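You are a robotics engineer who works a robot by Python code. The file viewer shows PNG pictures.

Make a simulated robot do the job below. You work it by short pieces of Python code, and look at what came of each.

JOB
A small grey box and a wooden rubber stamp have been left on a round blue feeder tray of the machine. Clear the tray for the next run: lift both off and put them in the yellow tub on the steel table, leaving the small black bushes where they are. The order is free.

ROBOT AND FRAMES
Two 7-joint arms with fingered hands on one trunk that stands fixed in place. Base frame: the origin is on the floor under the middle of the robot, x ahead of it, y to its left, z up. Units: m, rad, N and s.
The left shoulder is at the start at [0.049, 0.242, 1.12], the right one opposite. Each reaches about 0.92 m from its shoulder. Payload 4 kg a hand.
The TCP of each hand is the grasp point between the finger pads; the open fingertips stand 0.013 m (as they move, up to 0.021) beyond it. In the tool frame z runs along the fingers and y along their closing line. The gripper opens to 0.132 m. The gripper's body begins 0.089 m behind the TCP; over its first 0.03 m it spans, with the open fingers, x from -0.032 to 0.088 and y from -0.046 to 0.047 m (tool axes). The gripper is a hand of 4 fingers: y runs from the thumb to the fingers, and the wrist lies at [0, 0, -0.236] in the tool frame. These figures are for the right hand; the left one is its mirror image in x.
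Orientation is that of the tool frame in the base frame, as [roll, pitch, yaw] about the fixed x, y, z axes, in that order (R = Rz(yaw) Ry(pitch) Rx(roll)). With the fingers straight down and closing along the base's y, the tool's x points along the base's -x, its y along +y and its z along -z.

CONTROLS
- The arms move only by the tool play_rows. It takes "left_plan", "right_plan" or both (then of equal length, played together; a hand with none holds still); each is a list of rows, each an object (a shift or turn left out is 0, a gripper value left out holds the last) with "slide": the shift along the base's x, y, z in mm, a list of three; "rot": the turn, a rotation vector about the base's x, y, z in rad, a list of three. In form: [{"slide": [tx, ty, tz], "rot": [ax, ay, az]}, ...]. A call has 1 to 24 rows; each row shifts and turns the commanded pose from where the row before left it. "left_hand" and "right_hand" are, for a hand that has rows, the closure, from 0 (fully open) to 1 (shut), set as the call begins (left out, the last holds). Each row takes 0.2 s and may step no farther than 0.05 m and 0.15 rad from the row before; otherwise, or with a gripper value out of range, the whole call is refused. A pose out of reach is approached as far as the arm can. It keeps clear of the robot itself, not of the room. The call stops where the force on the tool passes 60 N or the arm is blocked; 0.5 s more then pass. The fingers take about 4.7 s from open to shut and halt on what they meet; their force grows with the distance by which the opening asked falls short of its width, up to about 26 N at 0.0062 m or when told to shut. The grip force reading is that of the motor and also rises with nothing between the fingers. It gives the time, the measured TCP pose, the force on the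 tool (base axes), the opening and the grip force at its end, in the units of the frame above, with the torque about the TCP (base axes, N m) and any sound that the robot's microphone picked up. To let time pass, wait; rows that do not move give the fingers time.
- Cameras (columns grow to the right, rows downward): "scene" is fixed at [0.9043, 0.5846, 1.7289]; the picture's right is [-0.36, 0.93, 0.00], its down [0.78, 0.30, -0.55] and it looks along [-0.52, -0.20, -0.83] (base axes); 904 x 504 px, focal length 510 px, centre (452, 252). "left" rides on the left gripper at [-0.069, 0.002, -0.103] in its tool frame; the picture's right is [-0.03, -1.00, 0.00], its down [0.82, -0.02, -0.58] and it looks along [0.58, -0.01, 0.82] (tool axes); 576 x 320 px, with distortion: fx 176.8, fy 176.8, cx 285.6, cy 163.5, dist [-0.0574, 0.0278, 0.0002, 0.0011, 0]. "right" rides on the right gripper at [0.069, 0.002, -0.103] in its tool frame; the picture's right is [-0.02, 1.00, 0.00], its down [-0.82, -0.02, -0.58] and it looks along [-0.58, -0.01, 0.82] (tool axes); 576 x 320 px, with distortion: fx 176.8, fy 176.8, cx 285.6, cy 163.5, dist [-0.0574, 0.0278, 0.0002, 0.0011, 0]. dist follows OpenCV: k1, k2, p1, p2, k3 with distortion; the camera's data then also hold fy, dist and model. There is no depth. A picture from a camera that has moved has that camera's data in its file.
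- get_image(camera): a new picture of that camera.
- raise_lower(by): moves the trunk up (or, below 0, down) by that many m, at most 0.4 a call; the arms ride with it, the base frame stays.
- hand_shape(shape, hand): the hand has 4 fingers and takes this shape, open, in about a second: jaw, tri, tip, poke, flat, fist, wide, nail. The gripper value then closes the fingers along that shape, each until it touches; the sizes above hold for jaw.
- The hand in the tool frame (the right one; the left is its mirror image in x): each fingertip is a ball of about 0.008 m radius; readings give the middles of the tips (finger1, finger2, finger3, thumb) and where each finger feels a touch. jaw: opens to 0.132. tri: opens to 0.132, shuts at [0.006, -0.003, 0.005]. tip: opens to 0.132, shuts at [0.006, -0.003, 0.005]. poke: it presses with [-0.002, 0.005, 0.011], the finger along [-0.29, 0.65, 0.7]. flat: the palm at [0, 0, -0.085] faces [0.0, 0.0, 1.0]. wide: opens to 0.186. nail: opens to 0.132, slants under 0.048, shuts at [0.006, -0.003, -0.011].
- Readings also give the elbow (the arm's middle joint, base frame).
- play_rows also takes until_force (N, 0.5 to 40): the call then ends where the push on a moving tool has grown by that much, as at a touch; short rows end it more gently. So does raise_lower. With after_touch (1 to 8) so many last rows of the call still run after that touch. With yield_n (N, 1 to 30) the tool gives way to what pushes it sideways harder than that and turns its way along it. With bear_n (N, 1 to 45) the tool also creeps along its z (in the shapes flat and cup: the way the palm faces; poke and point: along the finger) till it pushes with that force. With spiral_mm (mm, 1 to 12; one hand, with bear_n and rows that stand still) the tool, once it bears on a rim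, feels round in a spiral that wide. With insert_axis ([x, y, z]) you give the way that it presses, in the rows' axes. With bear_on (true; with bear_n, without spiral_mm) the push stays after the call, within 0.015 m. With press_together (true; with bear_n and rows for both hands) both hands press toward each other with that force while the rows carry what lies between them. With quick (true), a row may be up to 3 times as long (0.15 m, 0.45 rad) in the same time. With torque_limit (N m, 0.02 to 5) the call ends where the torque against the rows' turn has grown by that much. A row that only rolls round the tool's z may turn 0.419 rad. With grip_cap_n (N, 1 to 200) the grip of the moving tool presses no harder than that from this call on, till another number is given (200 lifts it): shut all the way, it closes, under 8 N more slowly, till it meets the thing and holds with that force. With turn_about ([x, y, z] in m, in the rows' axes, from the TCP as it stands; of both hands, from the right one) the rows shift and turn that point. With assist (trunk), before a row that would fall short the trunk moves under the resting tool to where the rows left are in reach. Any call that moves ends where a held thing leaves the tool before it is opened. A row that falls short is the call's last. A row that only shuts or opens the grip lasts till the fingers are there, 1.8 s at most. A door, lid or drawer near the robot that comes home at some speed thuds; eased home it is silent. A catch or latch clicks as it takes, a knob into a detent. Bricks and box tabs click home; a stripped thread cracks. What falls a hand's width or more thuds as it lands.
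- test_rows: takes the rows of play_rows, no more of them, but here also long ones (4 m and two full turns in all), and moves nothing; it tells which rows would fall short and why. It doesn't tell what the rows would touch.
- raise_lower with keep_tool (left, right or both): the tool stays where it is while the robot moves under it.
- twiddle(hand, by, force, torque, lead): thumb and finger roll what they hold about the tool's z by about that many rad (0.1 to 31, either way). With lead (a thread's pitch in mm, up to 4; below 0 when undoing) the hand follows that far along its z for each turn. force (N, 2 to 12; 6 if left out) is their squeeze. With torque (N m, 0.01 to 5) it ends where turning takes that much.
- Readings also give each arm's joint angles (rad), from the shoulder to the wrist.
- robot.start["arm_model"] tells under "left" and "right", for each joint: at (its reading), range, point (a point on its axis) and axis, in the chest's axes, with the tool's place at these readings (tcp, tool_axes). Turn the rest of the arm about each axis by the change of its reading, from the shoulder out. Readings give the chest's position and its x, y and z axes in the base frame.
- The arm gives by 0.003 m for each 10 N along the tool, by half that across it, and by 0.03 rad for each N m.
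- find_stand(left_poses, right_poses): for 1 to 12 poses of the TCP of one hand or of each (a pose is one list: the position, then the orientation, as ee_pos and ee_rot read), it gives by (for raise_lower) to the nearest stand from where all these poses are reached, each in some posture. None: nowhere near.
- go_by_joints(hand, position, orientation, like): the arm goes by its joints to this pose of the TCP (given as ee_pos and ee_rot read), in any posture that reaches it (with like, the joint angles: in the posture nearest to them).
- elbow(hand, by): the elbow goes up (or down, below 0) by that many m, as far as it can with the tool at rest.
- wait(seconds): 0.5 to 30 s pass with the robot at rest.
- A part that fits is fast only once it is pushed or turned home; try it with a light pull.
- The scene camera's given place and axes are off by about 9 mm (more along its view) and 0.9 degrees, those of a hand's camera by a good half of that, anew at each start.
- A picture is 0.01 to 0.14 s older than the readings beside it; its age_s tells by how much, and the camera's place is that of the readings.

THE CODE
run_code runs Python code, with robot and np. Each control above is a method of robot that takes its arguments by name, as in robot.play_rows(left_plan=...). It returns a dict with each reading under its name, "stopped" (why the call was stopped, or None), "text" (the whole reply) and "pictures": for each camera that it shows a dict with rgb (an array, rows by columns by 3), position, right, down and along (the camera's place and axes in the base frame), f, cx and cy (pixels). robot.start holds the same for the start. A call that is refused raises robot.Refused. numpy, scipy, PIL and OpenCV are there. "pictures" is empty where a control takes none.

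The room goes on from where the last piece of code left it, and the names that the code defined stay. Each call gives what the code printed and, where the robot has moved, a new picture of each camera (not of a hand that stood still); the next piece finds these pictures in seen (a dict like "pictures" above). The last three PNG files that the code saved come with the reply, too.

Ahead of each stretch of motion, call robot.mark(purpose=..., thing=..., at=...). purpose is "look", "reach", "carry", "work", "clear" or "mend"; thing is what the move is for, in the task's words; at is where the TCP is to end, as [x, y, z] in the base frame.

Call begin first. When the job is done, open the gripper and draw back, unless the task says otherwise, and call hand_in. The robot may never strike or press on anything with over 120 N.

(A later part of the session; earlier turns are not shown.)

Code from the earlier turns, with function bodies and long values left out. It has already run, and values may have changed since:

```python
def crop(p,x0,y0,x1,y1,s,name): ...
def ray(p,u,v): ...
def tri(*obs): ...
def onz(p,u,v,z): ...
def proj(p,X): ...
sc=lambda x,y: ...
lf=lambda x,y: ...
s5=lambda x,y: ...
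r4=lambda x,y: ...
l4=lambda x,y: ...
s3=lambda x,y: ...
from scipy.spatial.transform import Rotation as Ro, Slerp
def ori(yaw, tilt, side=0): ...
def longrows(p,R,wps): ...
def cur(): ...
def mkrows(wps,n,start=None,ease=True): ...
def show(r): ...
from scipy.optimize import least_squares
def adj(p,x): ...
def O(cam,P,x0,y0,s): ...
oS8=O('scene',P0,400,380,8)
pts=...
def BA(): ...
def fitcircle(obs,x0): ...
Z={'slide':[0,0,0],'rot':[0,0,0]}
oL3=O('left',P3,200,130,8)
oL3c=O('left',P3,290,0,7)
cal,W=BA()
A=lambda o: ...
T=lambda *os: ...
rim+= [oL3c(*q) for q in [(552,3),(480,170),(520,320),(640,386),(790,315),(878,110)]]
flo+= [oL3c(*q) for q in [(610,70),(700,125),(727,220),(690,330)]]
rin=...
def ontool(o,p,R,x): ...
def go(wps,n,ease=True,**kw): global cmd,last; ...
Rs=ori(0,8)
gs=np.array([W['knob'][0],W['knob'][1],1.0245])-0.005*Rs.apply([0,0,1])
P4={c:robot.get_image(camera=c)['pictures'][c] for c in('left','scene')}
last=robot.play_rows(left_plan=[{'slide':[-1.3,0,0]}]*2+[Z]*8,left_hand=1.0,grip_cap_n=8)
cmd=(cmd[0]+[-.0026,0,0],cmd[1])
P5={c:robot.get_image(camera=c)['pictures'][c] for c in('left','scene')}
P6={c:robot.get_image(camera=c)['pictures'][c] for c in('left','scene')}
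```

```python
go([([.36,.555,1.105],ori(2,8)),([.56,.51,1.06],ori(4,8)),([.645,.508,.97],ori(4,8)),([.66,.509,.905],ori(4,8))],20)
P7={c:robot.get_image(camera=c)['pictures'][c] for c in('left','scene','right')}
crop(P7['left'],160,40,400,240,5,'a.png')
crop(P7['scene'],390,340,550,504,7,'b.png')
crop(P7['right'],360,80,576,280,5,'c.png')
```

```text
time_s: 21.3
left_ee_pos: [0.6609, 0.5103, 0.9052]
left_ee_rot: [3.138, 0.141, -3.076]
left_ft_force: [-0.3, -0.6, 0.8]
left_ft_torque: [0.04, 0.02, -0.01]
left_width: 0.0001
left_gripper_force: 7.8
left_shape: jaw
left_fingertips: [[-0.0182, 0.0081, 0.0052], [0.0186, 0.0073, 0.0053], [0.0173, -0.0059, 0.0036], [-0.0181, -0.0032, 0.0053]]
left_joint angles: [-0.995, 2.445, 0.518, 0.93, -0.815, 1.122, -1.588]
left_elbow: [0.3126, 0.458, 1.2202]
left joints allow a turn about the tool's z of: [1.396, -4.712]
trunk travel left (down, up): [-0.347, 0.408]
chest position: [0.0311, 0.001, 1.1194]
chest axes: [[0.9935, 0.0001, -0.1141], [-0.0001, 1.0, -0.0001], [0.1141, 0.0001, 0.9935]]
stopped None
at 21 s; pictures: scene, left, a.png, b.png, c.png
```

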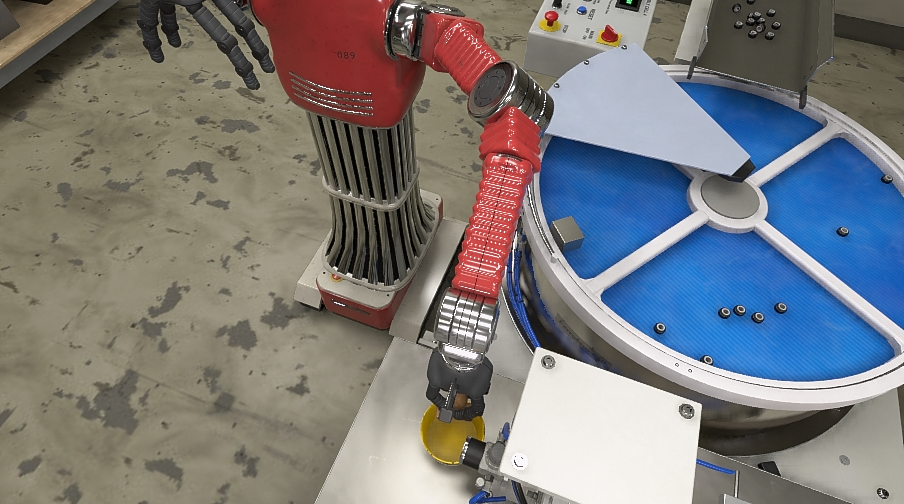

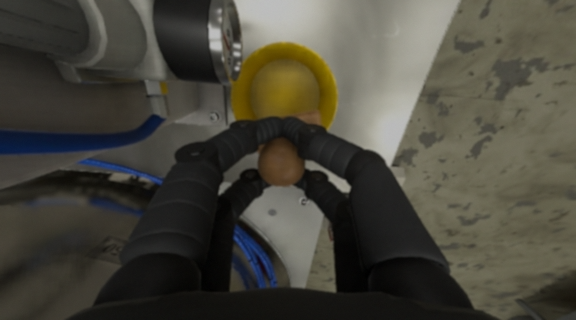

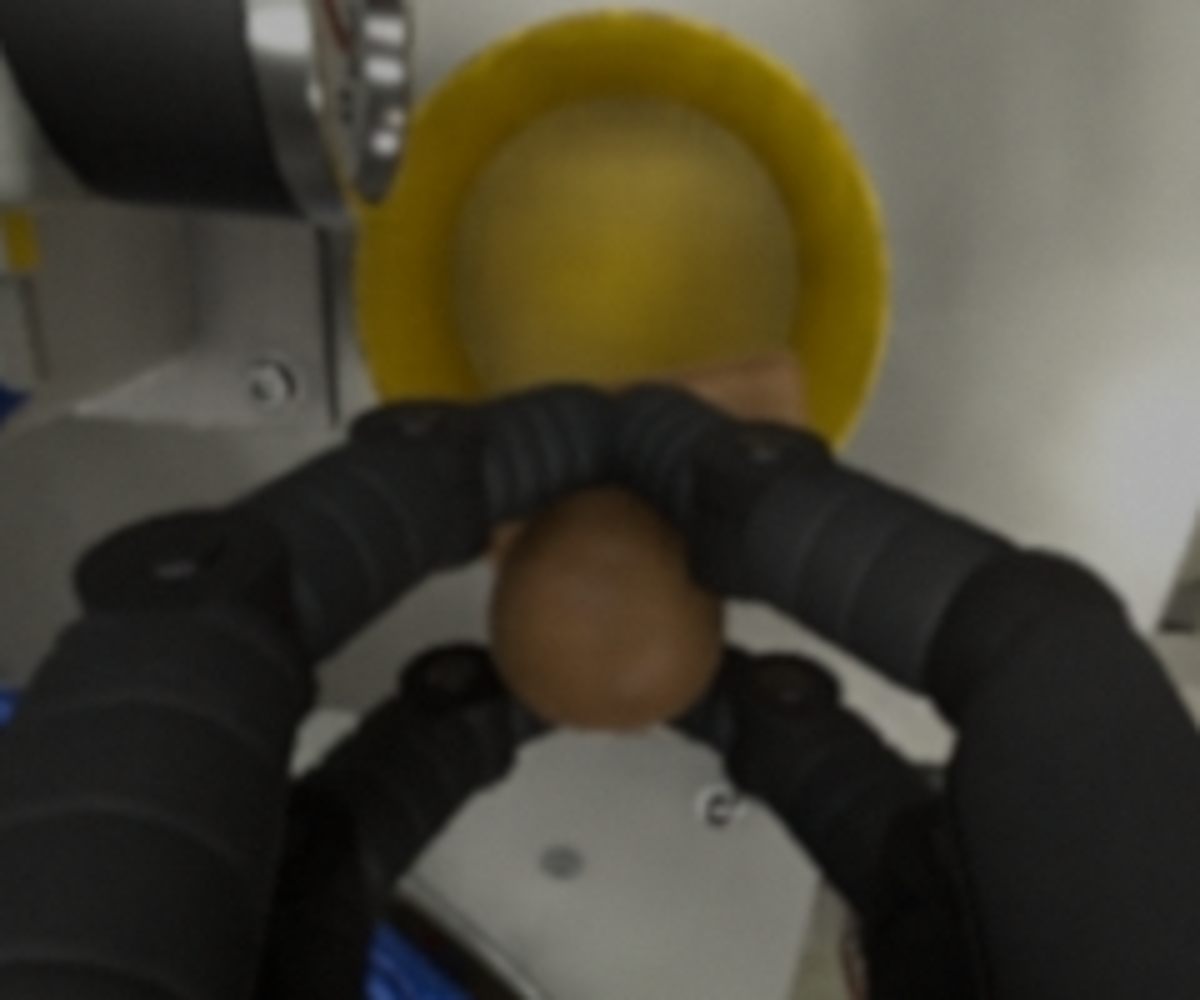

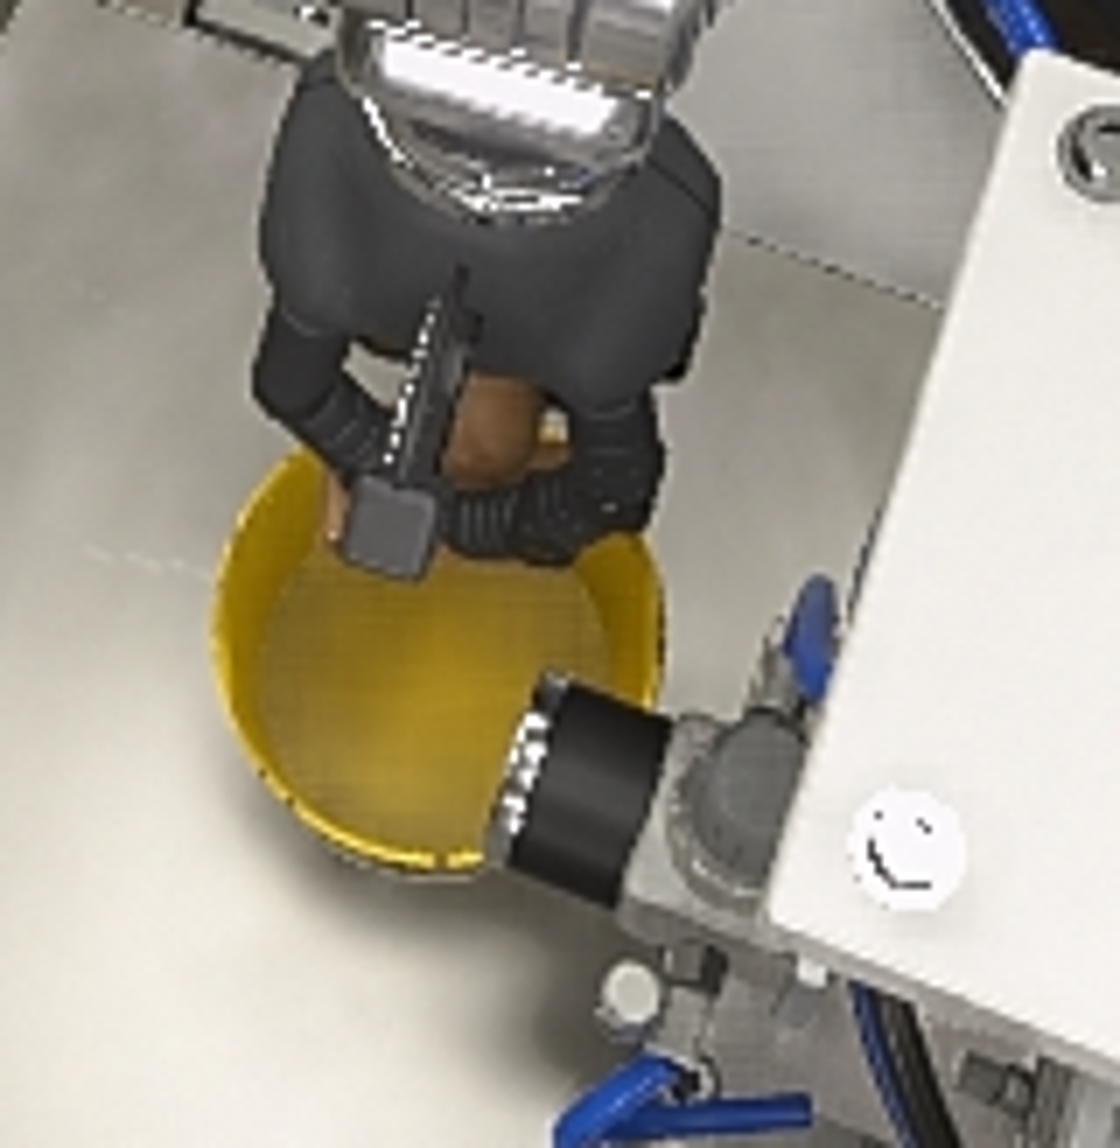

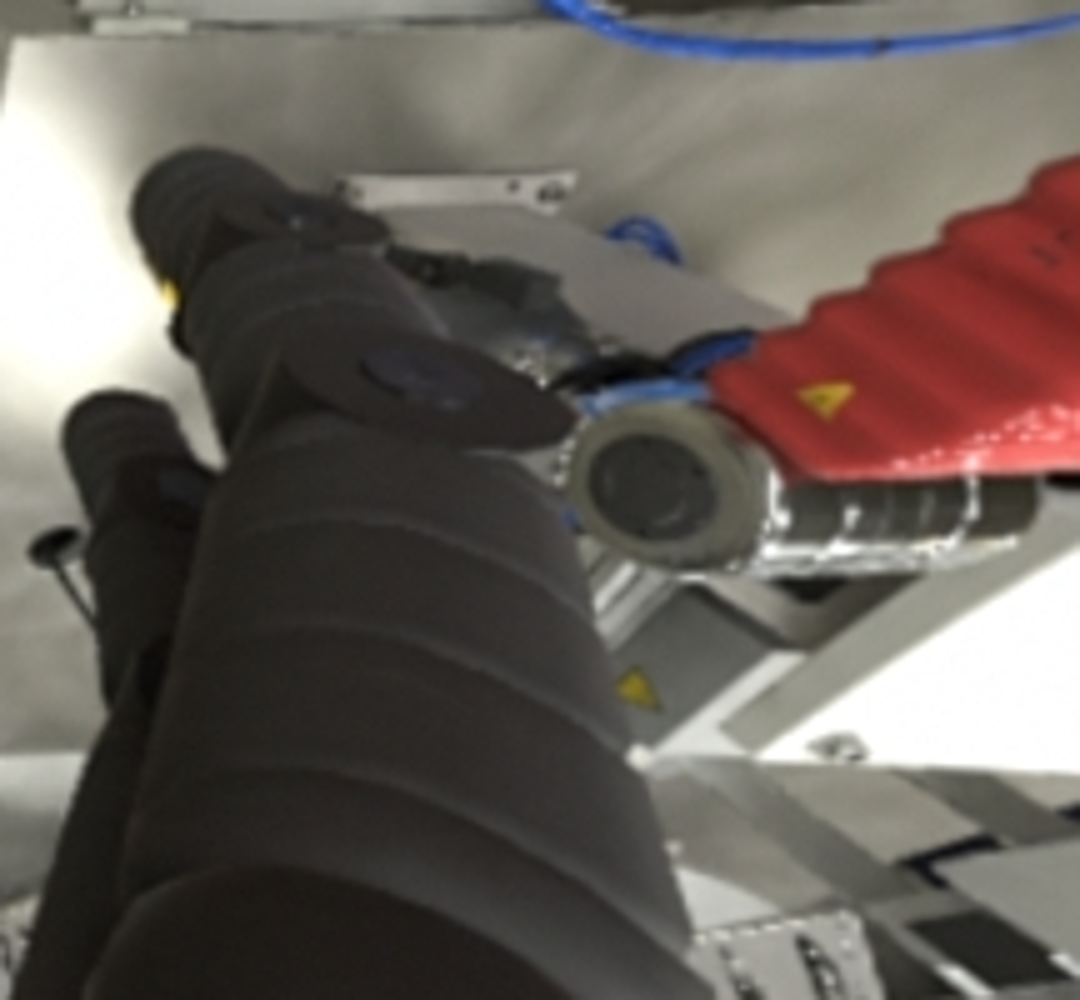

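```python
oL7=O('left',P7,160,40,5);oS7=O('scene',P7,390,340,7);oL6=O('left',P6,200,80,5);oS6=O('scene',P6,520,130,8);oL7f=O('left',P7,0,0,1)
pts['bolt'].append(oL7(718,808));pts['dot'].append(oL7(561,861));pts['cb']=[oL7(272,383),oL3c(314,150)]
pts.pop('cov');pts['s2'].pop()
oL4b=O('left',P4,200,0,5);oS4=O('scene',P4,520,150,8);oL6f=O('left',P6,0,0,1)
pts['knob'].append(oL4b(431,803))
pts['c1']=[oL4b(521,292),oS4(258,574),oL3(612,515)];pts['c2']=[oL4b(304,488),oS4(416,528)];pts['c3']=[oL4b(40,172),oS4(516,694)]
cal,W=BA()
rim+=[oL7(*q) for q in [(620,8),(890,280),(357,280),(810,90),(845,440),(380,395),(445,80)]]
flo+=[oL7(*q) for q in [(625,97),(798,270),(455,280),(750,150),(500,150),(480,380)]]
print('rim',fitcircle(rim,[.68,.5,.82,.057]));print('floor',fitcircle(flo,[.68,.5,.76,.047]))
print('gauge',T(oS8(545,440),oL7(365,205)),T(oS8(690,500),oL7(90,195)),'hose',T(oS8(850,345),oL7f(150,132)))
mod={'s1':[.015,-.0305,.014],'s2':[.015,.0305,.014],'s3':[-.015,-.0305,.014],'s4':[-.015,.0305,.014],'k':[0,0,.0623]}
ob=[('s1',oS6(250,447)),('s2',oS6(535,488)),('s3',oS6(258,362)),('k',oS6(472,270)),('s1',oL6(600,147)),('k',oL6(408,420)),('s4',oL6(288,368))]
f=lambda x:np.concatenate([proj(A(o)[0],x[:3]+Ro.from_euler('xyz',x[3:]).apply(mod[k]))-o[2] for k,o in ob])
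s=least_squares(f,[.27,.574,1.03,0,0,0]);print(s.x[:3].round(4),np.degrees(s.x[3:]).round(1),np.abs(s.fun).max())
p6=np.array([0.2678,0.5736,1.0855]);R6=Ro.from_euler('xyz',[-3.138,0.139,-3.141])
st_p=R6.inv().apply(s.x[:3]-p6);st_R=R6.inv()*Ro.from_euler('xyz',s.x[3:]);print(st_p)
```

```text
rms 0.7452564350686053 3.2419284265121937
[[-0.0028 -0.0026  0.     -0.008   0.0155 -0.0088]
 [ 0.0024  0.0033  0.0005  0.0082 -0.0108 -0.0059]
 [-0.0006  0.0017  0.0007 -0.0122 -0.0033  0.0034]]
knob [0.2696 0.5742 1.0379]
b1 [0.3075 0.626  1.0235]
b2 [0.2788 0.653  1.0227]
b3 [0.3028 0.6785 1.0219]
b4 [0.3313 0.6513 1.023 ]
s1 [0.2842 0.5438 0.9884]
s2 [0.2853 0.6054 0.9898]
s3 [0.2556 0.5445 0.9899]
s4 [0.2554 0.6046 0.9887]
corner [0.5423 0.3348 0.7643]
bolt [0.4938 0.4604 0.7407]
dot [0.457  0.5211 0.7381]
post [0.4044 0.5877 1.0131]
wb [0.772  0.6173 1.1612]
cb [0.6551 0.6053 0.7848]
c1 [0.3312 0.5639 1.0077]
c2 [0.3051 0.5942 1.0063]
c3 [0.3434 0.6262 1.0092]
rim (array([0.6849, 0.5144, 0.8232, 0.056 ]), np.float64(0.0015))
floor (array([0.6844, 0.5146, 0.7717, 0.0456]), np.float64(0.001))
gauge (array([0.7046, 0.5462, 0.9007]), [0.0013, 0.0013]) (array([0.7046, 0.5773, 0.9041]), [0.0001, 0.0001]) hose (array([0.6697, 0.5975, 0.911 ]), [0.0025, 0.0025])
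[0.2748 0.572  1.0375] [-4.8 -5.4 13.7] 1.2527223790070252
[-0.00025193 -0.00141812  0.04854223]
at 21 s; pictures: none, as the robot has not moved
```

```python
tub=np.array([.6845,.5145,.7717])
Rp=ori(-6,7,4.5)
print(np.degrees((Rp*st_R).as_euler('xyz')))
u=np.array([np.cos(np.radians(8)),np.sin(np.radians(8)),0])
tp=tub-.018*u-Rp.apply(st_p);print(tp)
w=[(tp+[0,0,.055],Rp),(tp+[0,0,.014],Rp)]
t=robot.test_rows(left_plan=longrows(*cmd,w+[(tp+[0,0,-.008],Rp)]));print(t['text'])
if 'every row' in t['text']:
    robot.mark(purpose='carry',thing='wooden rubber stamp',at=tp.tolist())
    go(w,8)
    go([(tp+[0,0,-.007],Rp)],8,ease=False,until_force=2)
P8={c:robot.get_image(camera=c)['pictures'][c] for c in('left','scene')}
crop(P8['left'],160,20,410,240,5,'a.png')
crop(P8['scene'],390,340,550,504,7,'b.png')
```

```text
[ 0.05765359 -5.55960533  7.23457349]
[0.66029598 0.51028831 0.81981253]
every row is in reach
left fingertips at the last pose, as now bent (base frame): [[0.68, 0.517, 0.81], [0.645, 0.52, 0.806], [0.643, 0.508, 0.806], [0.679, 0.506, 0.809]]
time_s: 23.4
left_ee_pos: [0.6611, 0.5101, 0.8336]
left_ee_rot: [3.06, 0.124, 3.025]
left_ft_force: [-0.1, 0.3, -0.4]
left_ft_torque: [0.02, -0.01, 0.0]
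left_width: 0.0001
left_gripper_force: 8.2
left_shape: jaw
left_fingertips: [[-0.0182, 0.0081, 0.0052], [0.0186, 0.0073, 0.0053], [0.0173, -0.0059, 0.0036], [-0.0181, -0.0032, 0.0053]]
left_joint angles: [-1.115, 2.464, 0.515, 0.941, -0.866, 0.997, -1.714]
left_elbow: [0.3263, 0.4513, 1.1891]
left joints allow a turn about the tool's z of: [1.222, -4.712]
trunk travel left (down, up): [-0.347, 0.408]
chest position: [0.0312, 0.001, 1.1194]
chest axes: [[0.9935, 0.0, -0.1142], [-0.0001, 1.0, -0.0001], [0.1142, 0.0001, 0.9935]]
stopped None
time_s: 24.8
left_ee_pos: [0.6629, 0.5097, 0.8273]
left_ee_rot: [3.06, 0.124, 3.025]
left_ft_force: [-1.2, 0.4, 0.2]
left_ft_torque: [0.03, 0.0, -0.01]
left_width: 0.0001
left_gripper_force: 8.3
left_shape: jaw
left_fingertips: [[-0.0182, 0.0081, 0.0052], [0.0186, 0.0073, 0.0053], [0.0173, -0.0059, 0.0036], [-0.0181, -0.0032, 0.0053]]
left_joint angles: [-1.127, 2.466, 0.515, 0.939, -0.864, 0.986, -1.714]
left_elbow: [0.3271, 0.4526, 1.1889]
left joints allow a turn about the tool's z of: [1.222, -4.712]
trunk travel left (down, up): [-0.346, 0.409]
chest position: [0.0311, 0.001, 1.1194]
chest axes: [[0.9935, 0.0, -0.1141], [0.0, 1.0, -0.0001], [0.1141, 0.0001, 0.9935]]
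stopped in row 5 (left hand): the force on the tool changed by as much as was asked; the commanded pose now lies on the row's line, as far along as the tool got
stopped stopped in row 5 (left hand): the force on the tool changed by as much as was asked; the commanded pose now lies on the row's line, as far along as the tool got
at 25 s; pictures: scene, left, a.png, b.png
```

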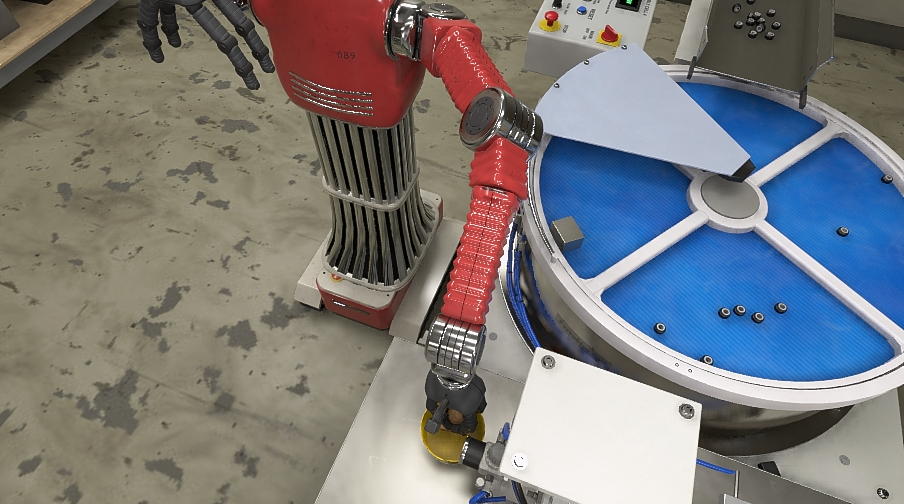

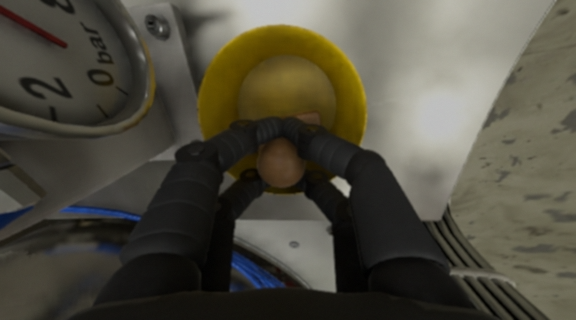

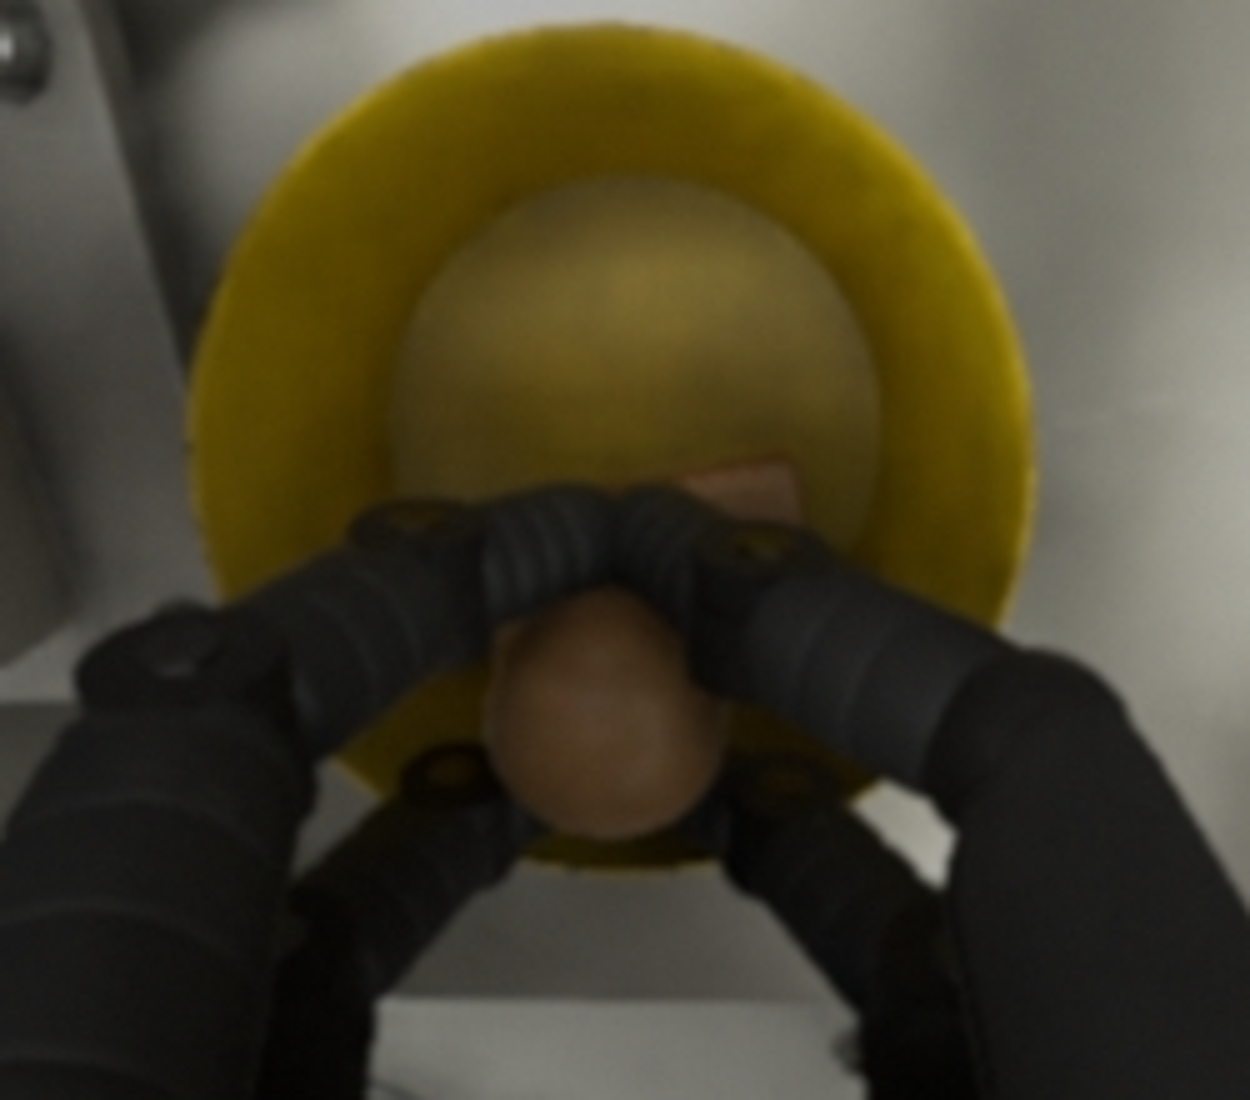

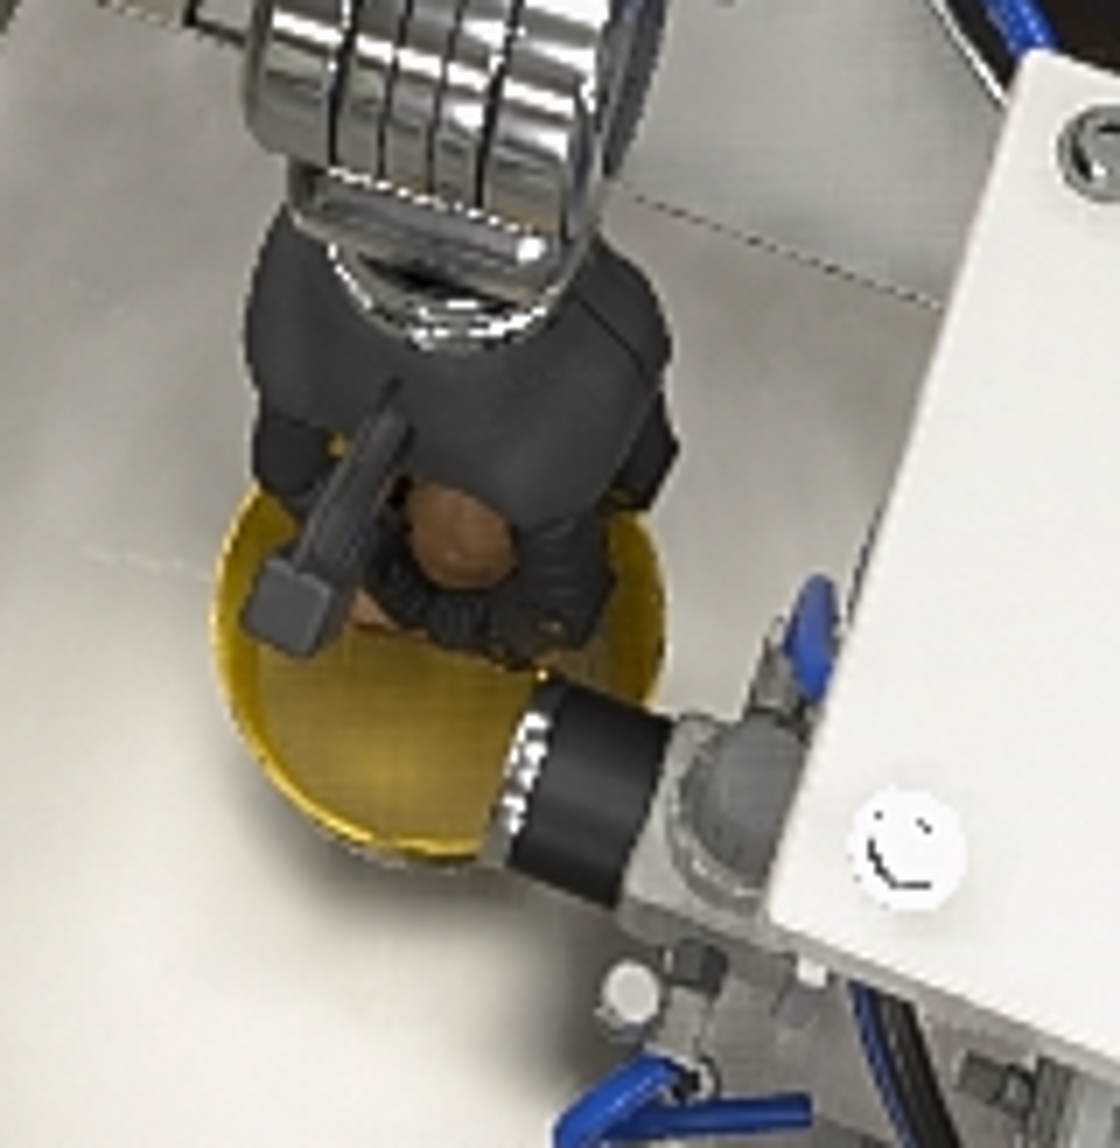

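```python
oL8=O('left',P8,160,20,5);oS8b=O('scene',P8,390,340,7)
def fitz(obs,z):
    Q=np.array([onz(*A(o),z)[:2] for o in obs])
    s=least_squares(lambda x:np.linalg.norm(Q-x[:2],axis=1)-x[2],[.68,.51,.05]);return s.x.round(4),np.abs(s.fun).max().round(4)
print('rim now',fitz([oL8(*q) for q in [(610,22),(1037,480),(188,440),(610,870),(910,150),(305,150),(350,770),(1003,625)]],.8232))
print('rim before',fitz(rim[-7:],.8232))
print('floor now',fitz([oL8(*q) for q in [(635,173),(882,420),(390,430),(810,245),(460,248),(850,545)]],.7717))
print('floor before',fitz(flo[-6:],.7717))
print('stamp corner',onz(*A(oL8(793,460)),.795),onz(*A(oS8b(355,622)),.795),onz(*A(oS8b(560,670)),.795),T(oL8(606,720),oS8b(462,533)))
```

```text
rim now (array([0.6808, 0.5129, 0.0569]), np.float64(0.0006))
rim before (array([0.6842, 0.5139, 0.0558]), np.float64(0.0001))
floor now (array([0.6817, 0.5131, 0.0458]), np.float64(0.0004))
floor before (array([0.6839, 0.5143, 0.0457]), np.float64(0.0007))
stamp corner [0.6832 0.4847 0.795 ] [0.6857 0.4932 0.795 ] [0.6779 0.5461 0.795 ] (array([0.6663, 0.5125, 0.8463]), [0.0029, 0.0029])
at 25 s; pictures: none, as the robot has not moved
```

```python
tq=np.array([.6650,.5105,.8235])
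cmd=(np.array([tp[0],tp[1],cur()[0][2]]),Rp)
robot.mark(purpose='carry',thing='wooden rubber stamp',at=tq.tolist())
go([(tq,Rp)],2,ease=False)
robot.mark(purpose='clear',thing='wooden rubber stamp',at=(tq+[0,0,.07]).tolist())
last=robot.play_rows(left_plan=[Z]*5,left_hand=0.79);show(last)
P9={c:robot.get_image(camera=c)['pictures'][c] for c in('left','scene')}
crop(P9['left'],160,20,410,240,5,'a.png')
crop(P9['scene'],390,340,550,504,7,'b.png')
```

```text
time_s: 25.6
left_ee_pos: [0.6653, 0.5124, 0.8238]
left_ee_rot: [3.06, 0.124, 3.025]
left_ft_force: [-0.7, 0.2, -0.4]
left_ft_torque: [0.0, 0.0, 0.0]
left_width: 0.0001
left_gripper_force: 7.8
left_shape: jaw
left_fingertips: [[-0.0182, 0.0081, 0.0052], [0.0174, 0.0055, 0.0049], [0.0173, -0.0059, 0.0036], [-0.0192, -0.0035, 0.0051]]
left_joint angles: [-1.152, 2.477, 0.525, 0.902, -0.853, 0.991, -1.73]
left_elbow: [0.3304, 0.4471, 1.1805]
left joints allow a turn about the tool's z of: [1.222, -4.712]
trunk travel left (down, up): [-0.346, 0.409]
chest position: [0.0311, 0.0009, 1.1194]
chest axes: [[0.9935, 0.0, -0.114], [0.0, 1.0, 0.0], [0.114, 0.0, 0.9935]]
stopped None
time_s: 27.3
left_ee_pos: [0.6653, 0.5127, 0.824]
left_ee_rot: [3.058, 0.124, 3.025]
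left_ft_force: [0.1, 0.7, 0.3]
left_mean force: [0.45, 0.33, 0.55]
left_ft_torque: [0.0, 0.01, 0.02]
left_width: 0.0279
left_gripper_force: 0.2
left_shape: jaw
left_fingertips: [[-0.0177, 0.0225, 0.0048], [0.0179, 0.0226, 0.0059], [0.0175, -0.0223, 0.0053], [-0.0189, -0.0216, 0.0054]]
left_touch: [-, [0.0224, 0.0376, -0.0018], [0.0235, -0.0436, -0.0082], -]
left_joint angles: [-1.152, 2.477, 0.525, 0.902, -0.853, 0.993, -1.73]
left_elbow: [0.3304, 0.4471, 1.1805]
left joints allow a turn about the tool's z of: [1.222, -4.712]
trunk travel left (down, up): [-0.346, 0.409]
chest position: [0.0311, 0.001, 1.1194]
chest axes: [[0.9935, 0.0, -0.1141], [0.0, 1.0, 0.0], [0.1141, 0.0, 0.9935]]
stopped None
at 27 s; pictures: scene, left, a.png, b.png
```

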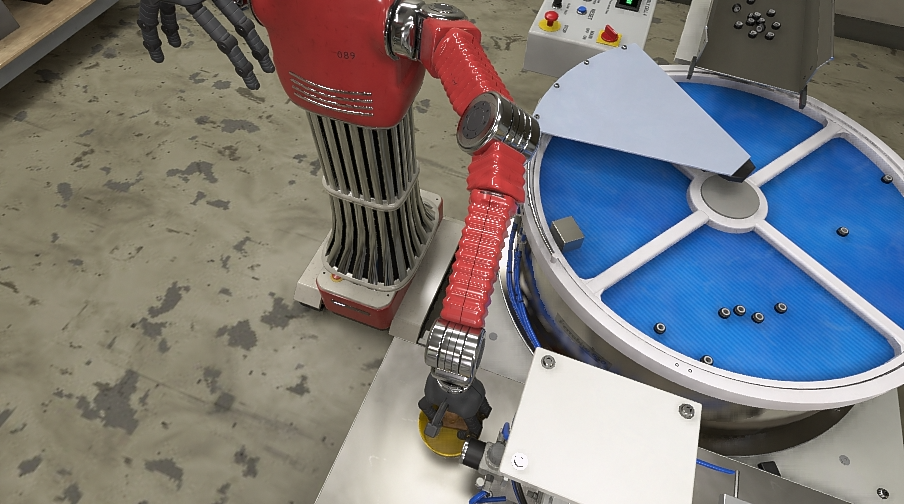

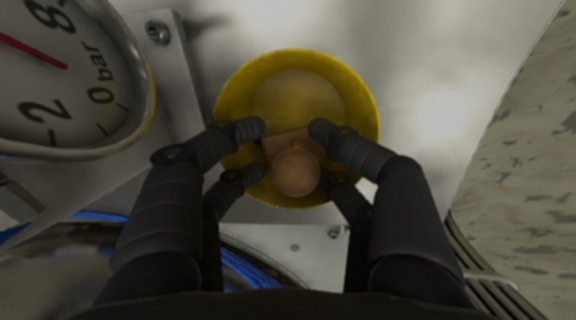

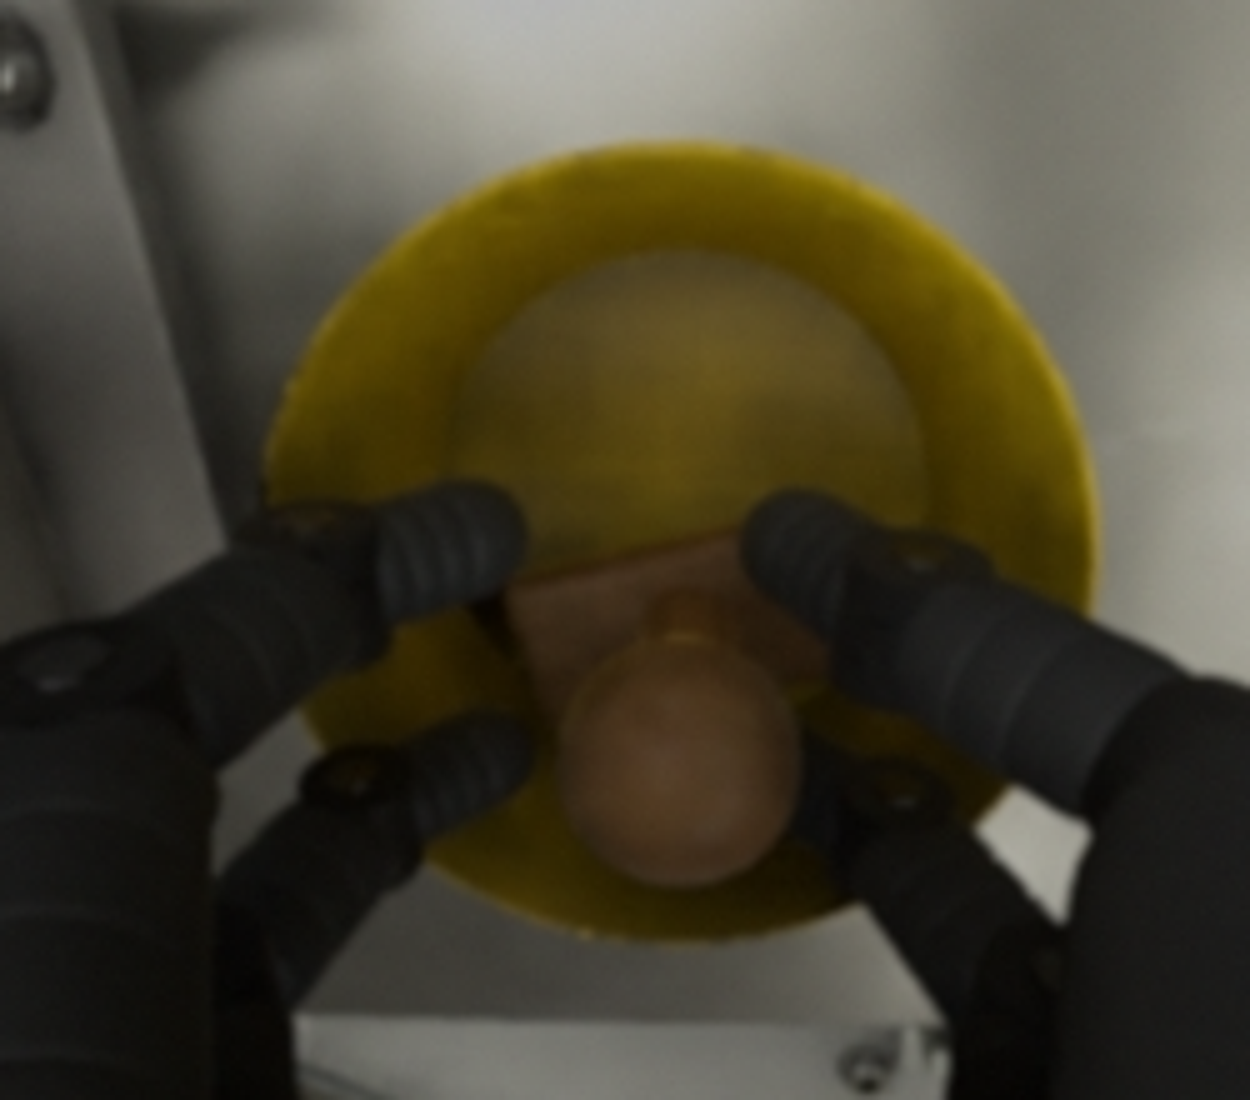

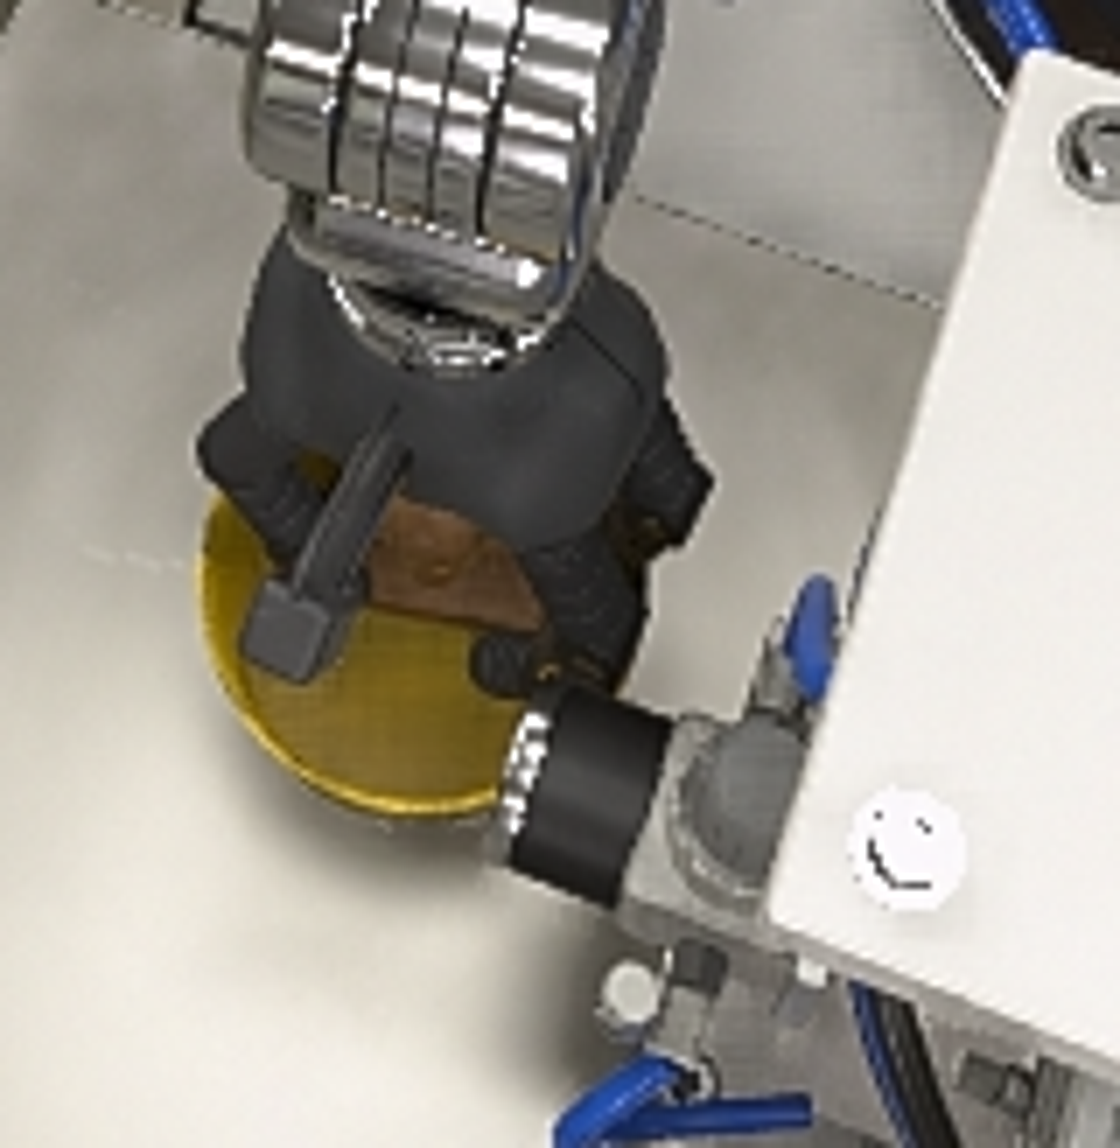

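```python
oL9=O('left',P9,160,20,5)
p9,R9=cur()
print('rim now',fitz([oL9(*q) for q in [(675,140),(1102,540),(266,470),(660,940),(990,275),(385,255),(305,725),(1010,790)]],.8232))
print('floor now',fitz([oL9(*q) for q in [(690,247),(932,480),(447,450),(860,310),(515,320)]],.7717))
for z in (.83,.835,.84):
    k=onz(*A(oL9(680,768)),z);print(k,R9.inv().apply(k-p9).round(4),np.linalg.norm(k-A(oL9(0,0))[0]['position']))
print(np.linalg.norm(W['knob']-A(oL4b(0,0))[0]['position'])*118/121)
print(onz(*A(oL9(500,590)),.786),onz(*A(oL9(740,528)),.786),onz(*A(oL9(830,678)),.786))
c4=onz(*A(oS4(358,744)),1.008)
print([onz(*A(o),1.008) for o in [oL6f(231,42.5),oL6f(264,8),oL6f(297.5,60.5),oL6f(267,87)]],c4)
print([onz(*A(o),1.008) for o in [oL4b(521,292),oL4b(304,488),oL4b(40,172)]])
print([onz(*A(o),1.008) for o in [oS4(258,574),oS4(416,528),oS4(516,694)]])
rin+=[oL4b(*q) for q in [(378,3),(470,160),(545,310),(610,460),(650,580)]]
print('rim inner',fitcircle(rin,[.16,.85,.995,.34]),fitcircle(rin[:18]+rin[21:],[.16,.85,.995,.34]))
crop(P6['left'],210,0,370,120,7,'a.png')
```

```text
rim now (array([0.6707, 0.5058, 0.0566]), np.float64(0.0005))
floor now (array([0.672 , 0.5048, 0.0457]), np.float64(0.0004))
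[0.6517 0.5041 0.83  ] [ 0.0117 -0.0095 -0.0083] 0.1234887835133874
[0.6547 0.5037 0.835 ] [ 0.008  -0.0091 -0.0129] 0.11764439948101188
[0.6576 0.5033 0.84  ] [ 0.0045 -0.0088 -0.0175] 0.11185068243094233
0.11459758223557343
[0.6641 0.538  0.786 ] [0.6732 0.4945 0.786 ] [0.6443 0.4787 0.786 ]
[array([0.3448, 0.6255, 1.008 ]), array([0.3702, 0.5947, 1.008 ]), array([0.3315, 0.564 , 1.008 ]), array([0.3074, 0.5932, 1.008 ])] [0.3681 0.5972 1.008 ]
[array([0.3312, 0.5639, 1.008 ]), array([0.3053, 0.5938, 1.008 ]), array([0.3436, 0.6266, 1.008 ])]
[array([0.3318, 0.5653, 1.008 ]), array([0.3063, 0.595 , 1.008 ]), array([0.3425, 0.626 , 1.008 ])]
rim inner (array([0.1461, 0.8584, 0.993 , 0.3505]), np.float64(0.0033)) (array([0.1539, 0.8409, 0.9939, 0.3315]), np.float64(0.0014))
at 27 s; pictures: a.png
```

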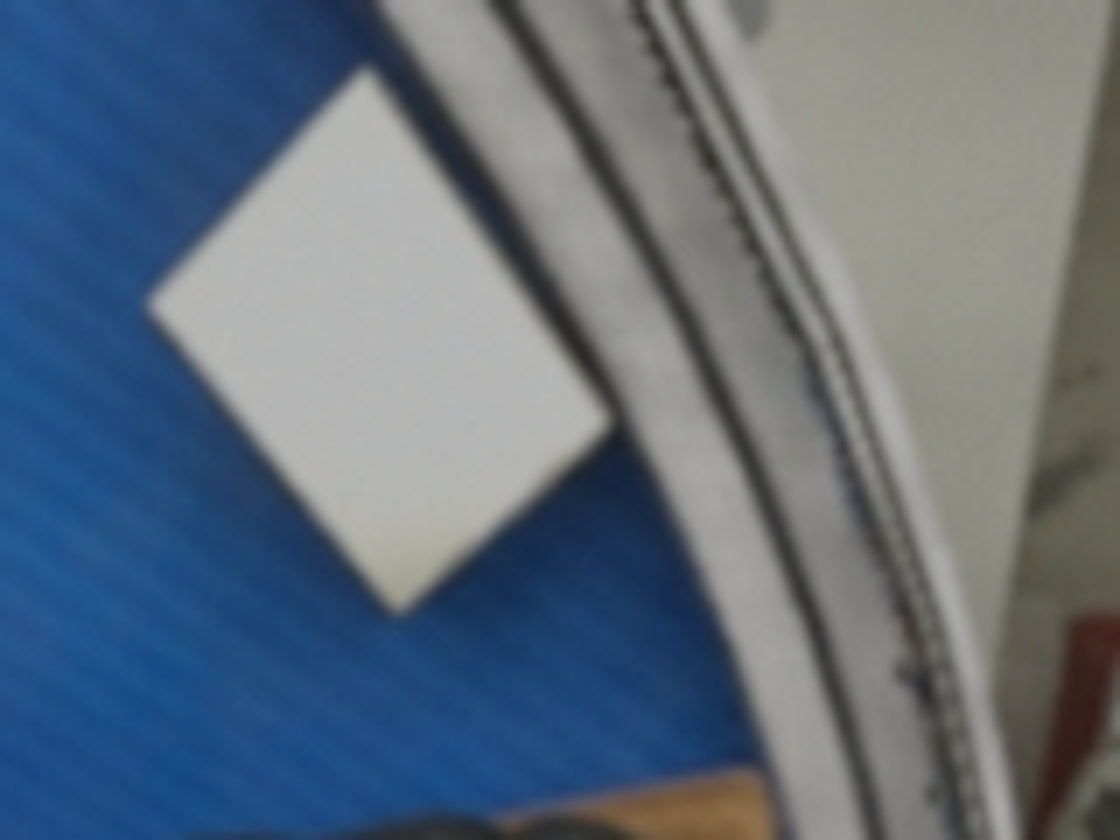

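```python
Rb2=ori(40.2,0,-6)
bc2=np.array([.3376,.595,0.999])
gb2=bc2-0.005*Rb2.apply([0,0,1])
print(gb2,[(gb2+Rb2.apply([x,y,.005])).round(4) for x in(-.018,.018) for y in(-.033,.033)])
w1=[(cmd[0]+[-.007,-.008,.012],Rp),(cmd[0]+[-.010,-.009,.03],Rp),(cmd[0]+[-.013,-.010,.075],Rp)]
w2=[([.60,.505,1.0],ori(3,7,3)),([.48,.545,1.075],ori(20,4,0)),(gb2+[.01,0,.062],Rb2),(gb2+[0,0,.025],Rb2)]
t=robot.test_rows(left_plan=longrows(*cmd,w1+w2+[(gb2,Rb2)]));print(t['text'])
if 'every row' in t['text']:
    go(w1,7)
    P10={c:robot.get_image(camera=c)['pictures'][c] for c in('left',)}
    if not last['stopped'] and 'left_touch' not in last:
        robot.mark(purpose='mend',thing='small grey box',at=gb2.tolist())
        go(w2,16,left_hand=0.62)
    crop(P10['left'],160,20,410,240,5,'a.png')
```

```text
[0.33726266 0.59539919 1.00397261] [array([0.3725, 0.5816, 1.0024]), array([0.3302, 0.6317, 0.9956]), array([0.345 , 0.5583, 1.0024]), array([0.3027, 0.6084, 0.9956])]
every row is in reach
left fingertips at the last pose, as now bent (base frame): [[0.338, 0.623, 0.997], [0.31, 0.6, 0.996], [0.339, 0.567, 1.002], [0.367, 0.591, 1.002]]
time_s: 29.0
left_ee_pos: [0.6528, 0.5001, 0.8987]
left_ee_rot: [3.058, 0.124, 3.025]
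left_ft_force: [-0.4, 0.1, -0.4]
left_ft_torque: [0.01, 0.02, -0.01]
left_width: 0.028
left_gripper_force: 0.1
left_shape: jaw
left_fingertips: [[-0.0177, 0.0225, 0.0048], [0.0179, 0.0226, 0.0059], [0.0183, -0.0224, 0.0063], [-0.0189, -0.0216, 0.0054]]
left_joint angles: [-0.949, 2.452, 0.476, 1.04, -0.883, 1.07, -1.669]
left_elbow: [0.3088, 0.4562, 1.235]
left joints allow a turn about the tool's z of: [1.396, -4.712]
trunk travel left (down, up): [-0.346, 0.409]
chest position: [0.0312, 0.001, 1.1194]
chest axes: [[0.9935, 0.0, -0.1142], [0.0, 1.0, -0.0001], [0.1142, 0.0001, 0.9935]]
stopped None
time_s: 32.5
left_ee_pos: [0.3375, 0.5958, 1.0283]
left_ee_rot: [-3.034, -0.002, -2.441]
left_ft_force: [-0.1, -0.7, 1.0]
left_ft_torque: [0.03, 0.0, -0.03]
left_width: 0.0486
left_gripper_force: 0.1
left_shape: jaw
left_fingertips: [[-0.0184, 0.0329, 0.0049], [0.0181, 0.0333, 0.0059], [0.0184, -0.0322, 0.0057], [-0.0191, -0.0329, 0.0059]]
left_joint angles: [0.586, 2.091, -0.525, 1.745, -1.028, 1.442, -0.976]
left_elbow: [-0.0023, 0.5533, 1.2761]
left joints allow a turn about the tool's z of: [2.094, -4.363]
trunk travel left (down, up): [-0.346, 0.409]
chest position: [0.0307, 0.001, 1.1194]
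chest axes: [[0.9935, 0.0, -0.1138], [0.0, 1.0, -0.0001], [0.1138, 0.0001, 0.9935]]
stopped None
at 33 s; pictures: scene, left, a.png
```

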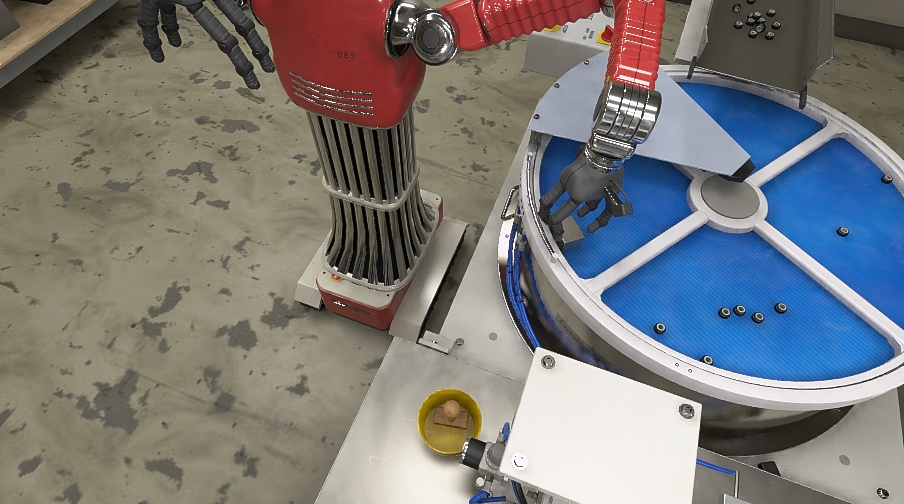

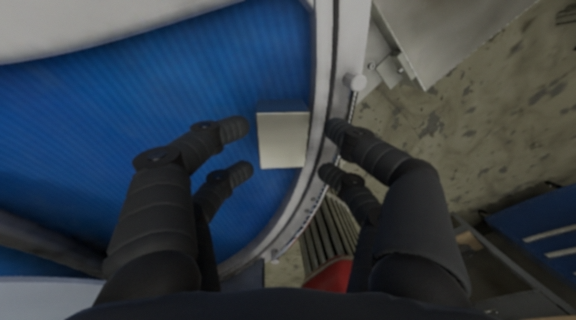

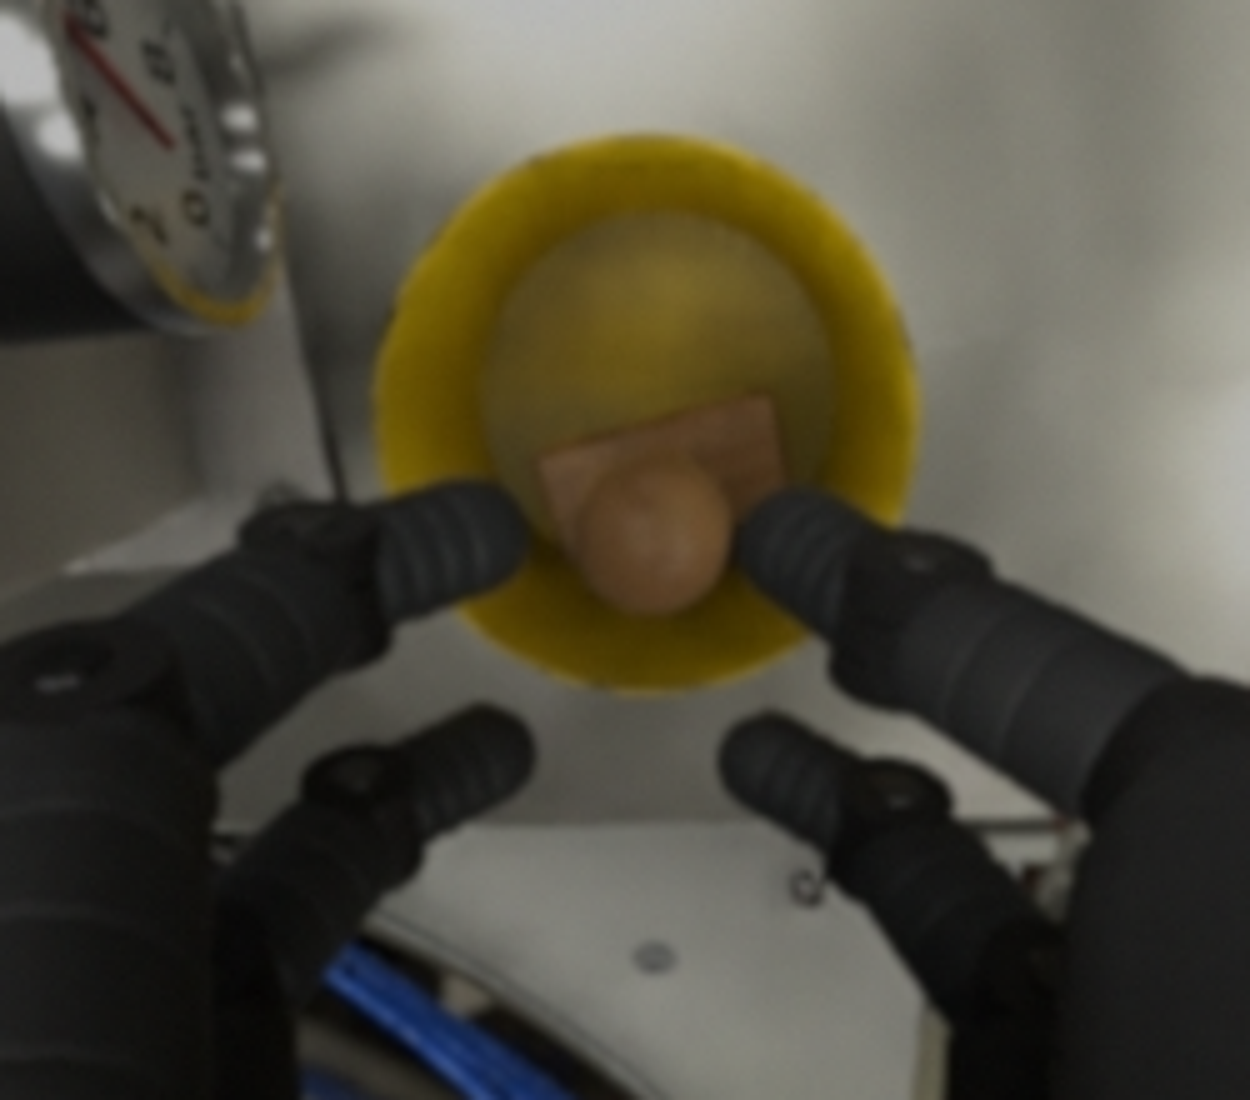

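```python
P11=dict(seen)
crop(P11['left'],200,70,380,220,7,'a.png')
crop(P11['scene'],400,370,520,480,9,'b.png')
C=np.array([[0.3313,0.564,1.008],[0.306,0.594,1.008],[0.3438,0.626,1.008],[0.3693,0.596,1.008]])
print([((proj(adj(P11['left'],cal['left']),c)+.5-[200,70])*7).round() for c in C])
```

```text
[array([743., 680.]), array([432., 691.]), array([404., 301.]), array([784., 295.])]
at 33 s; pictures: a.png, b.png
```

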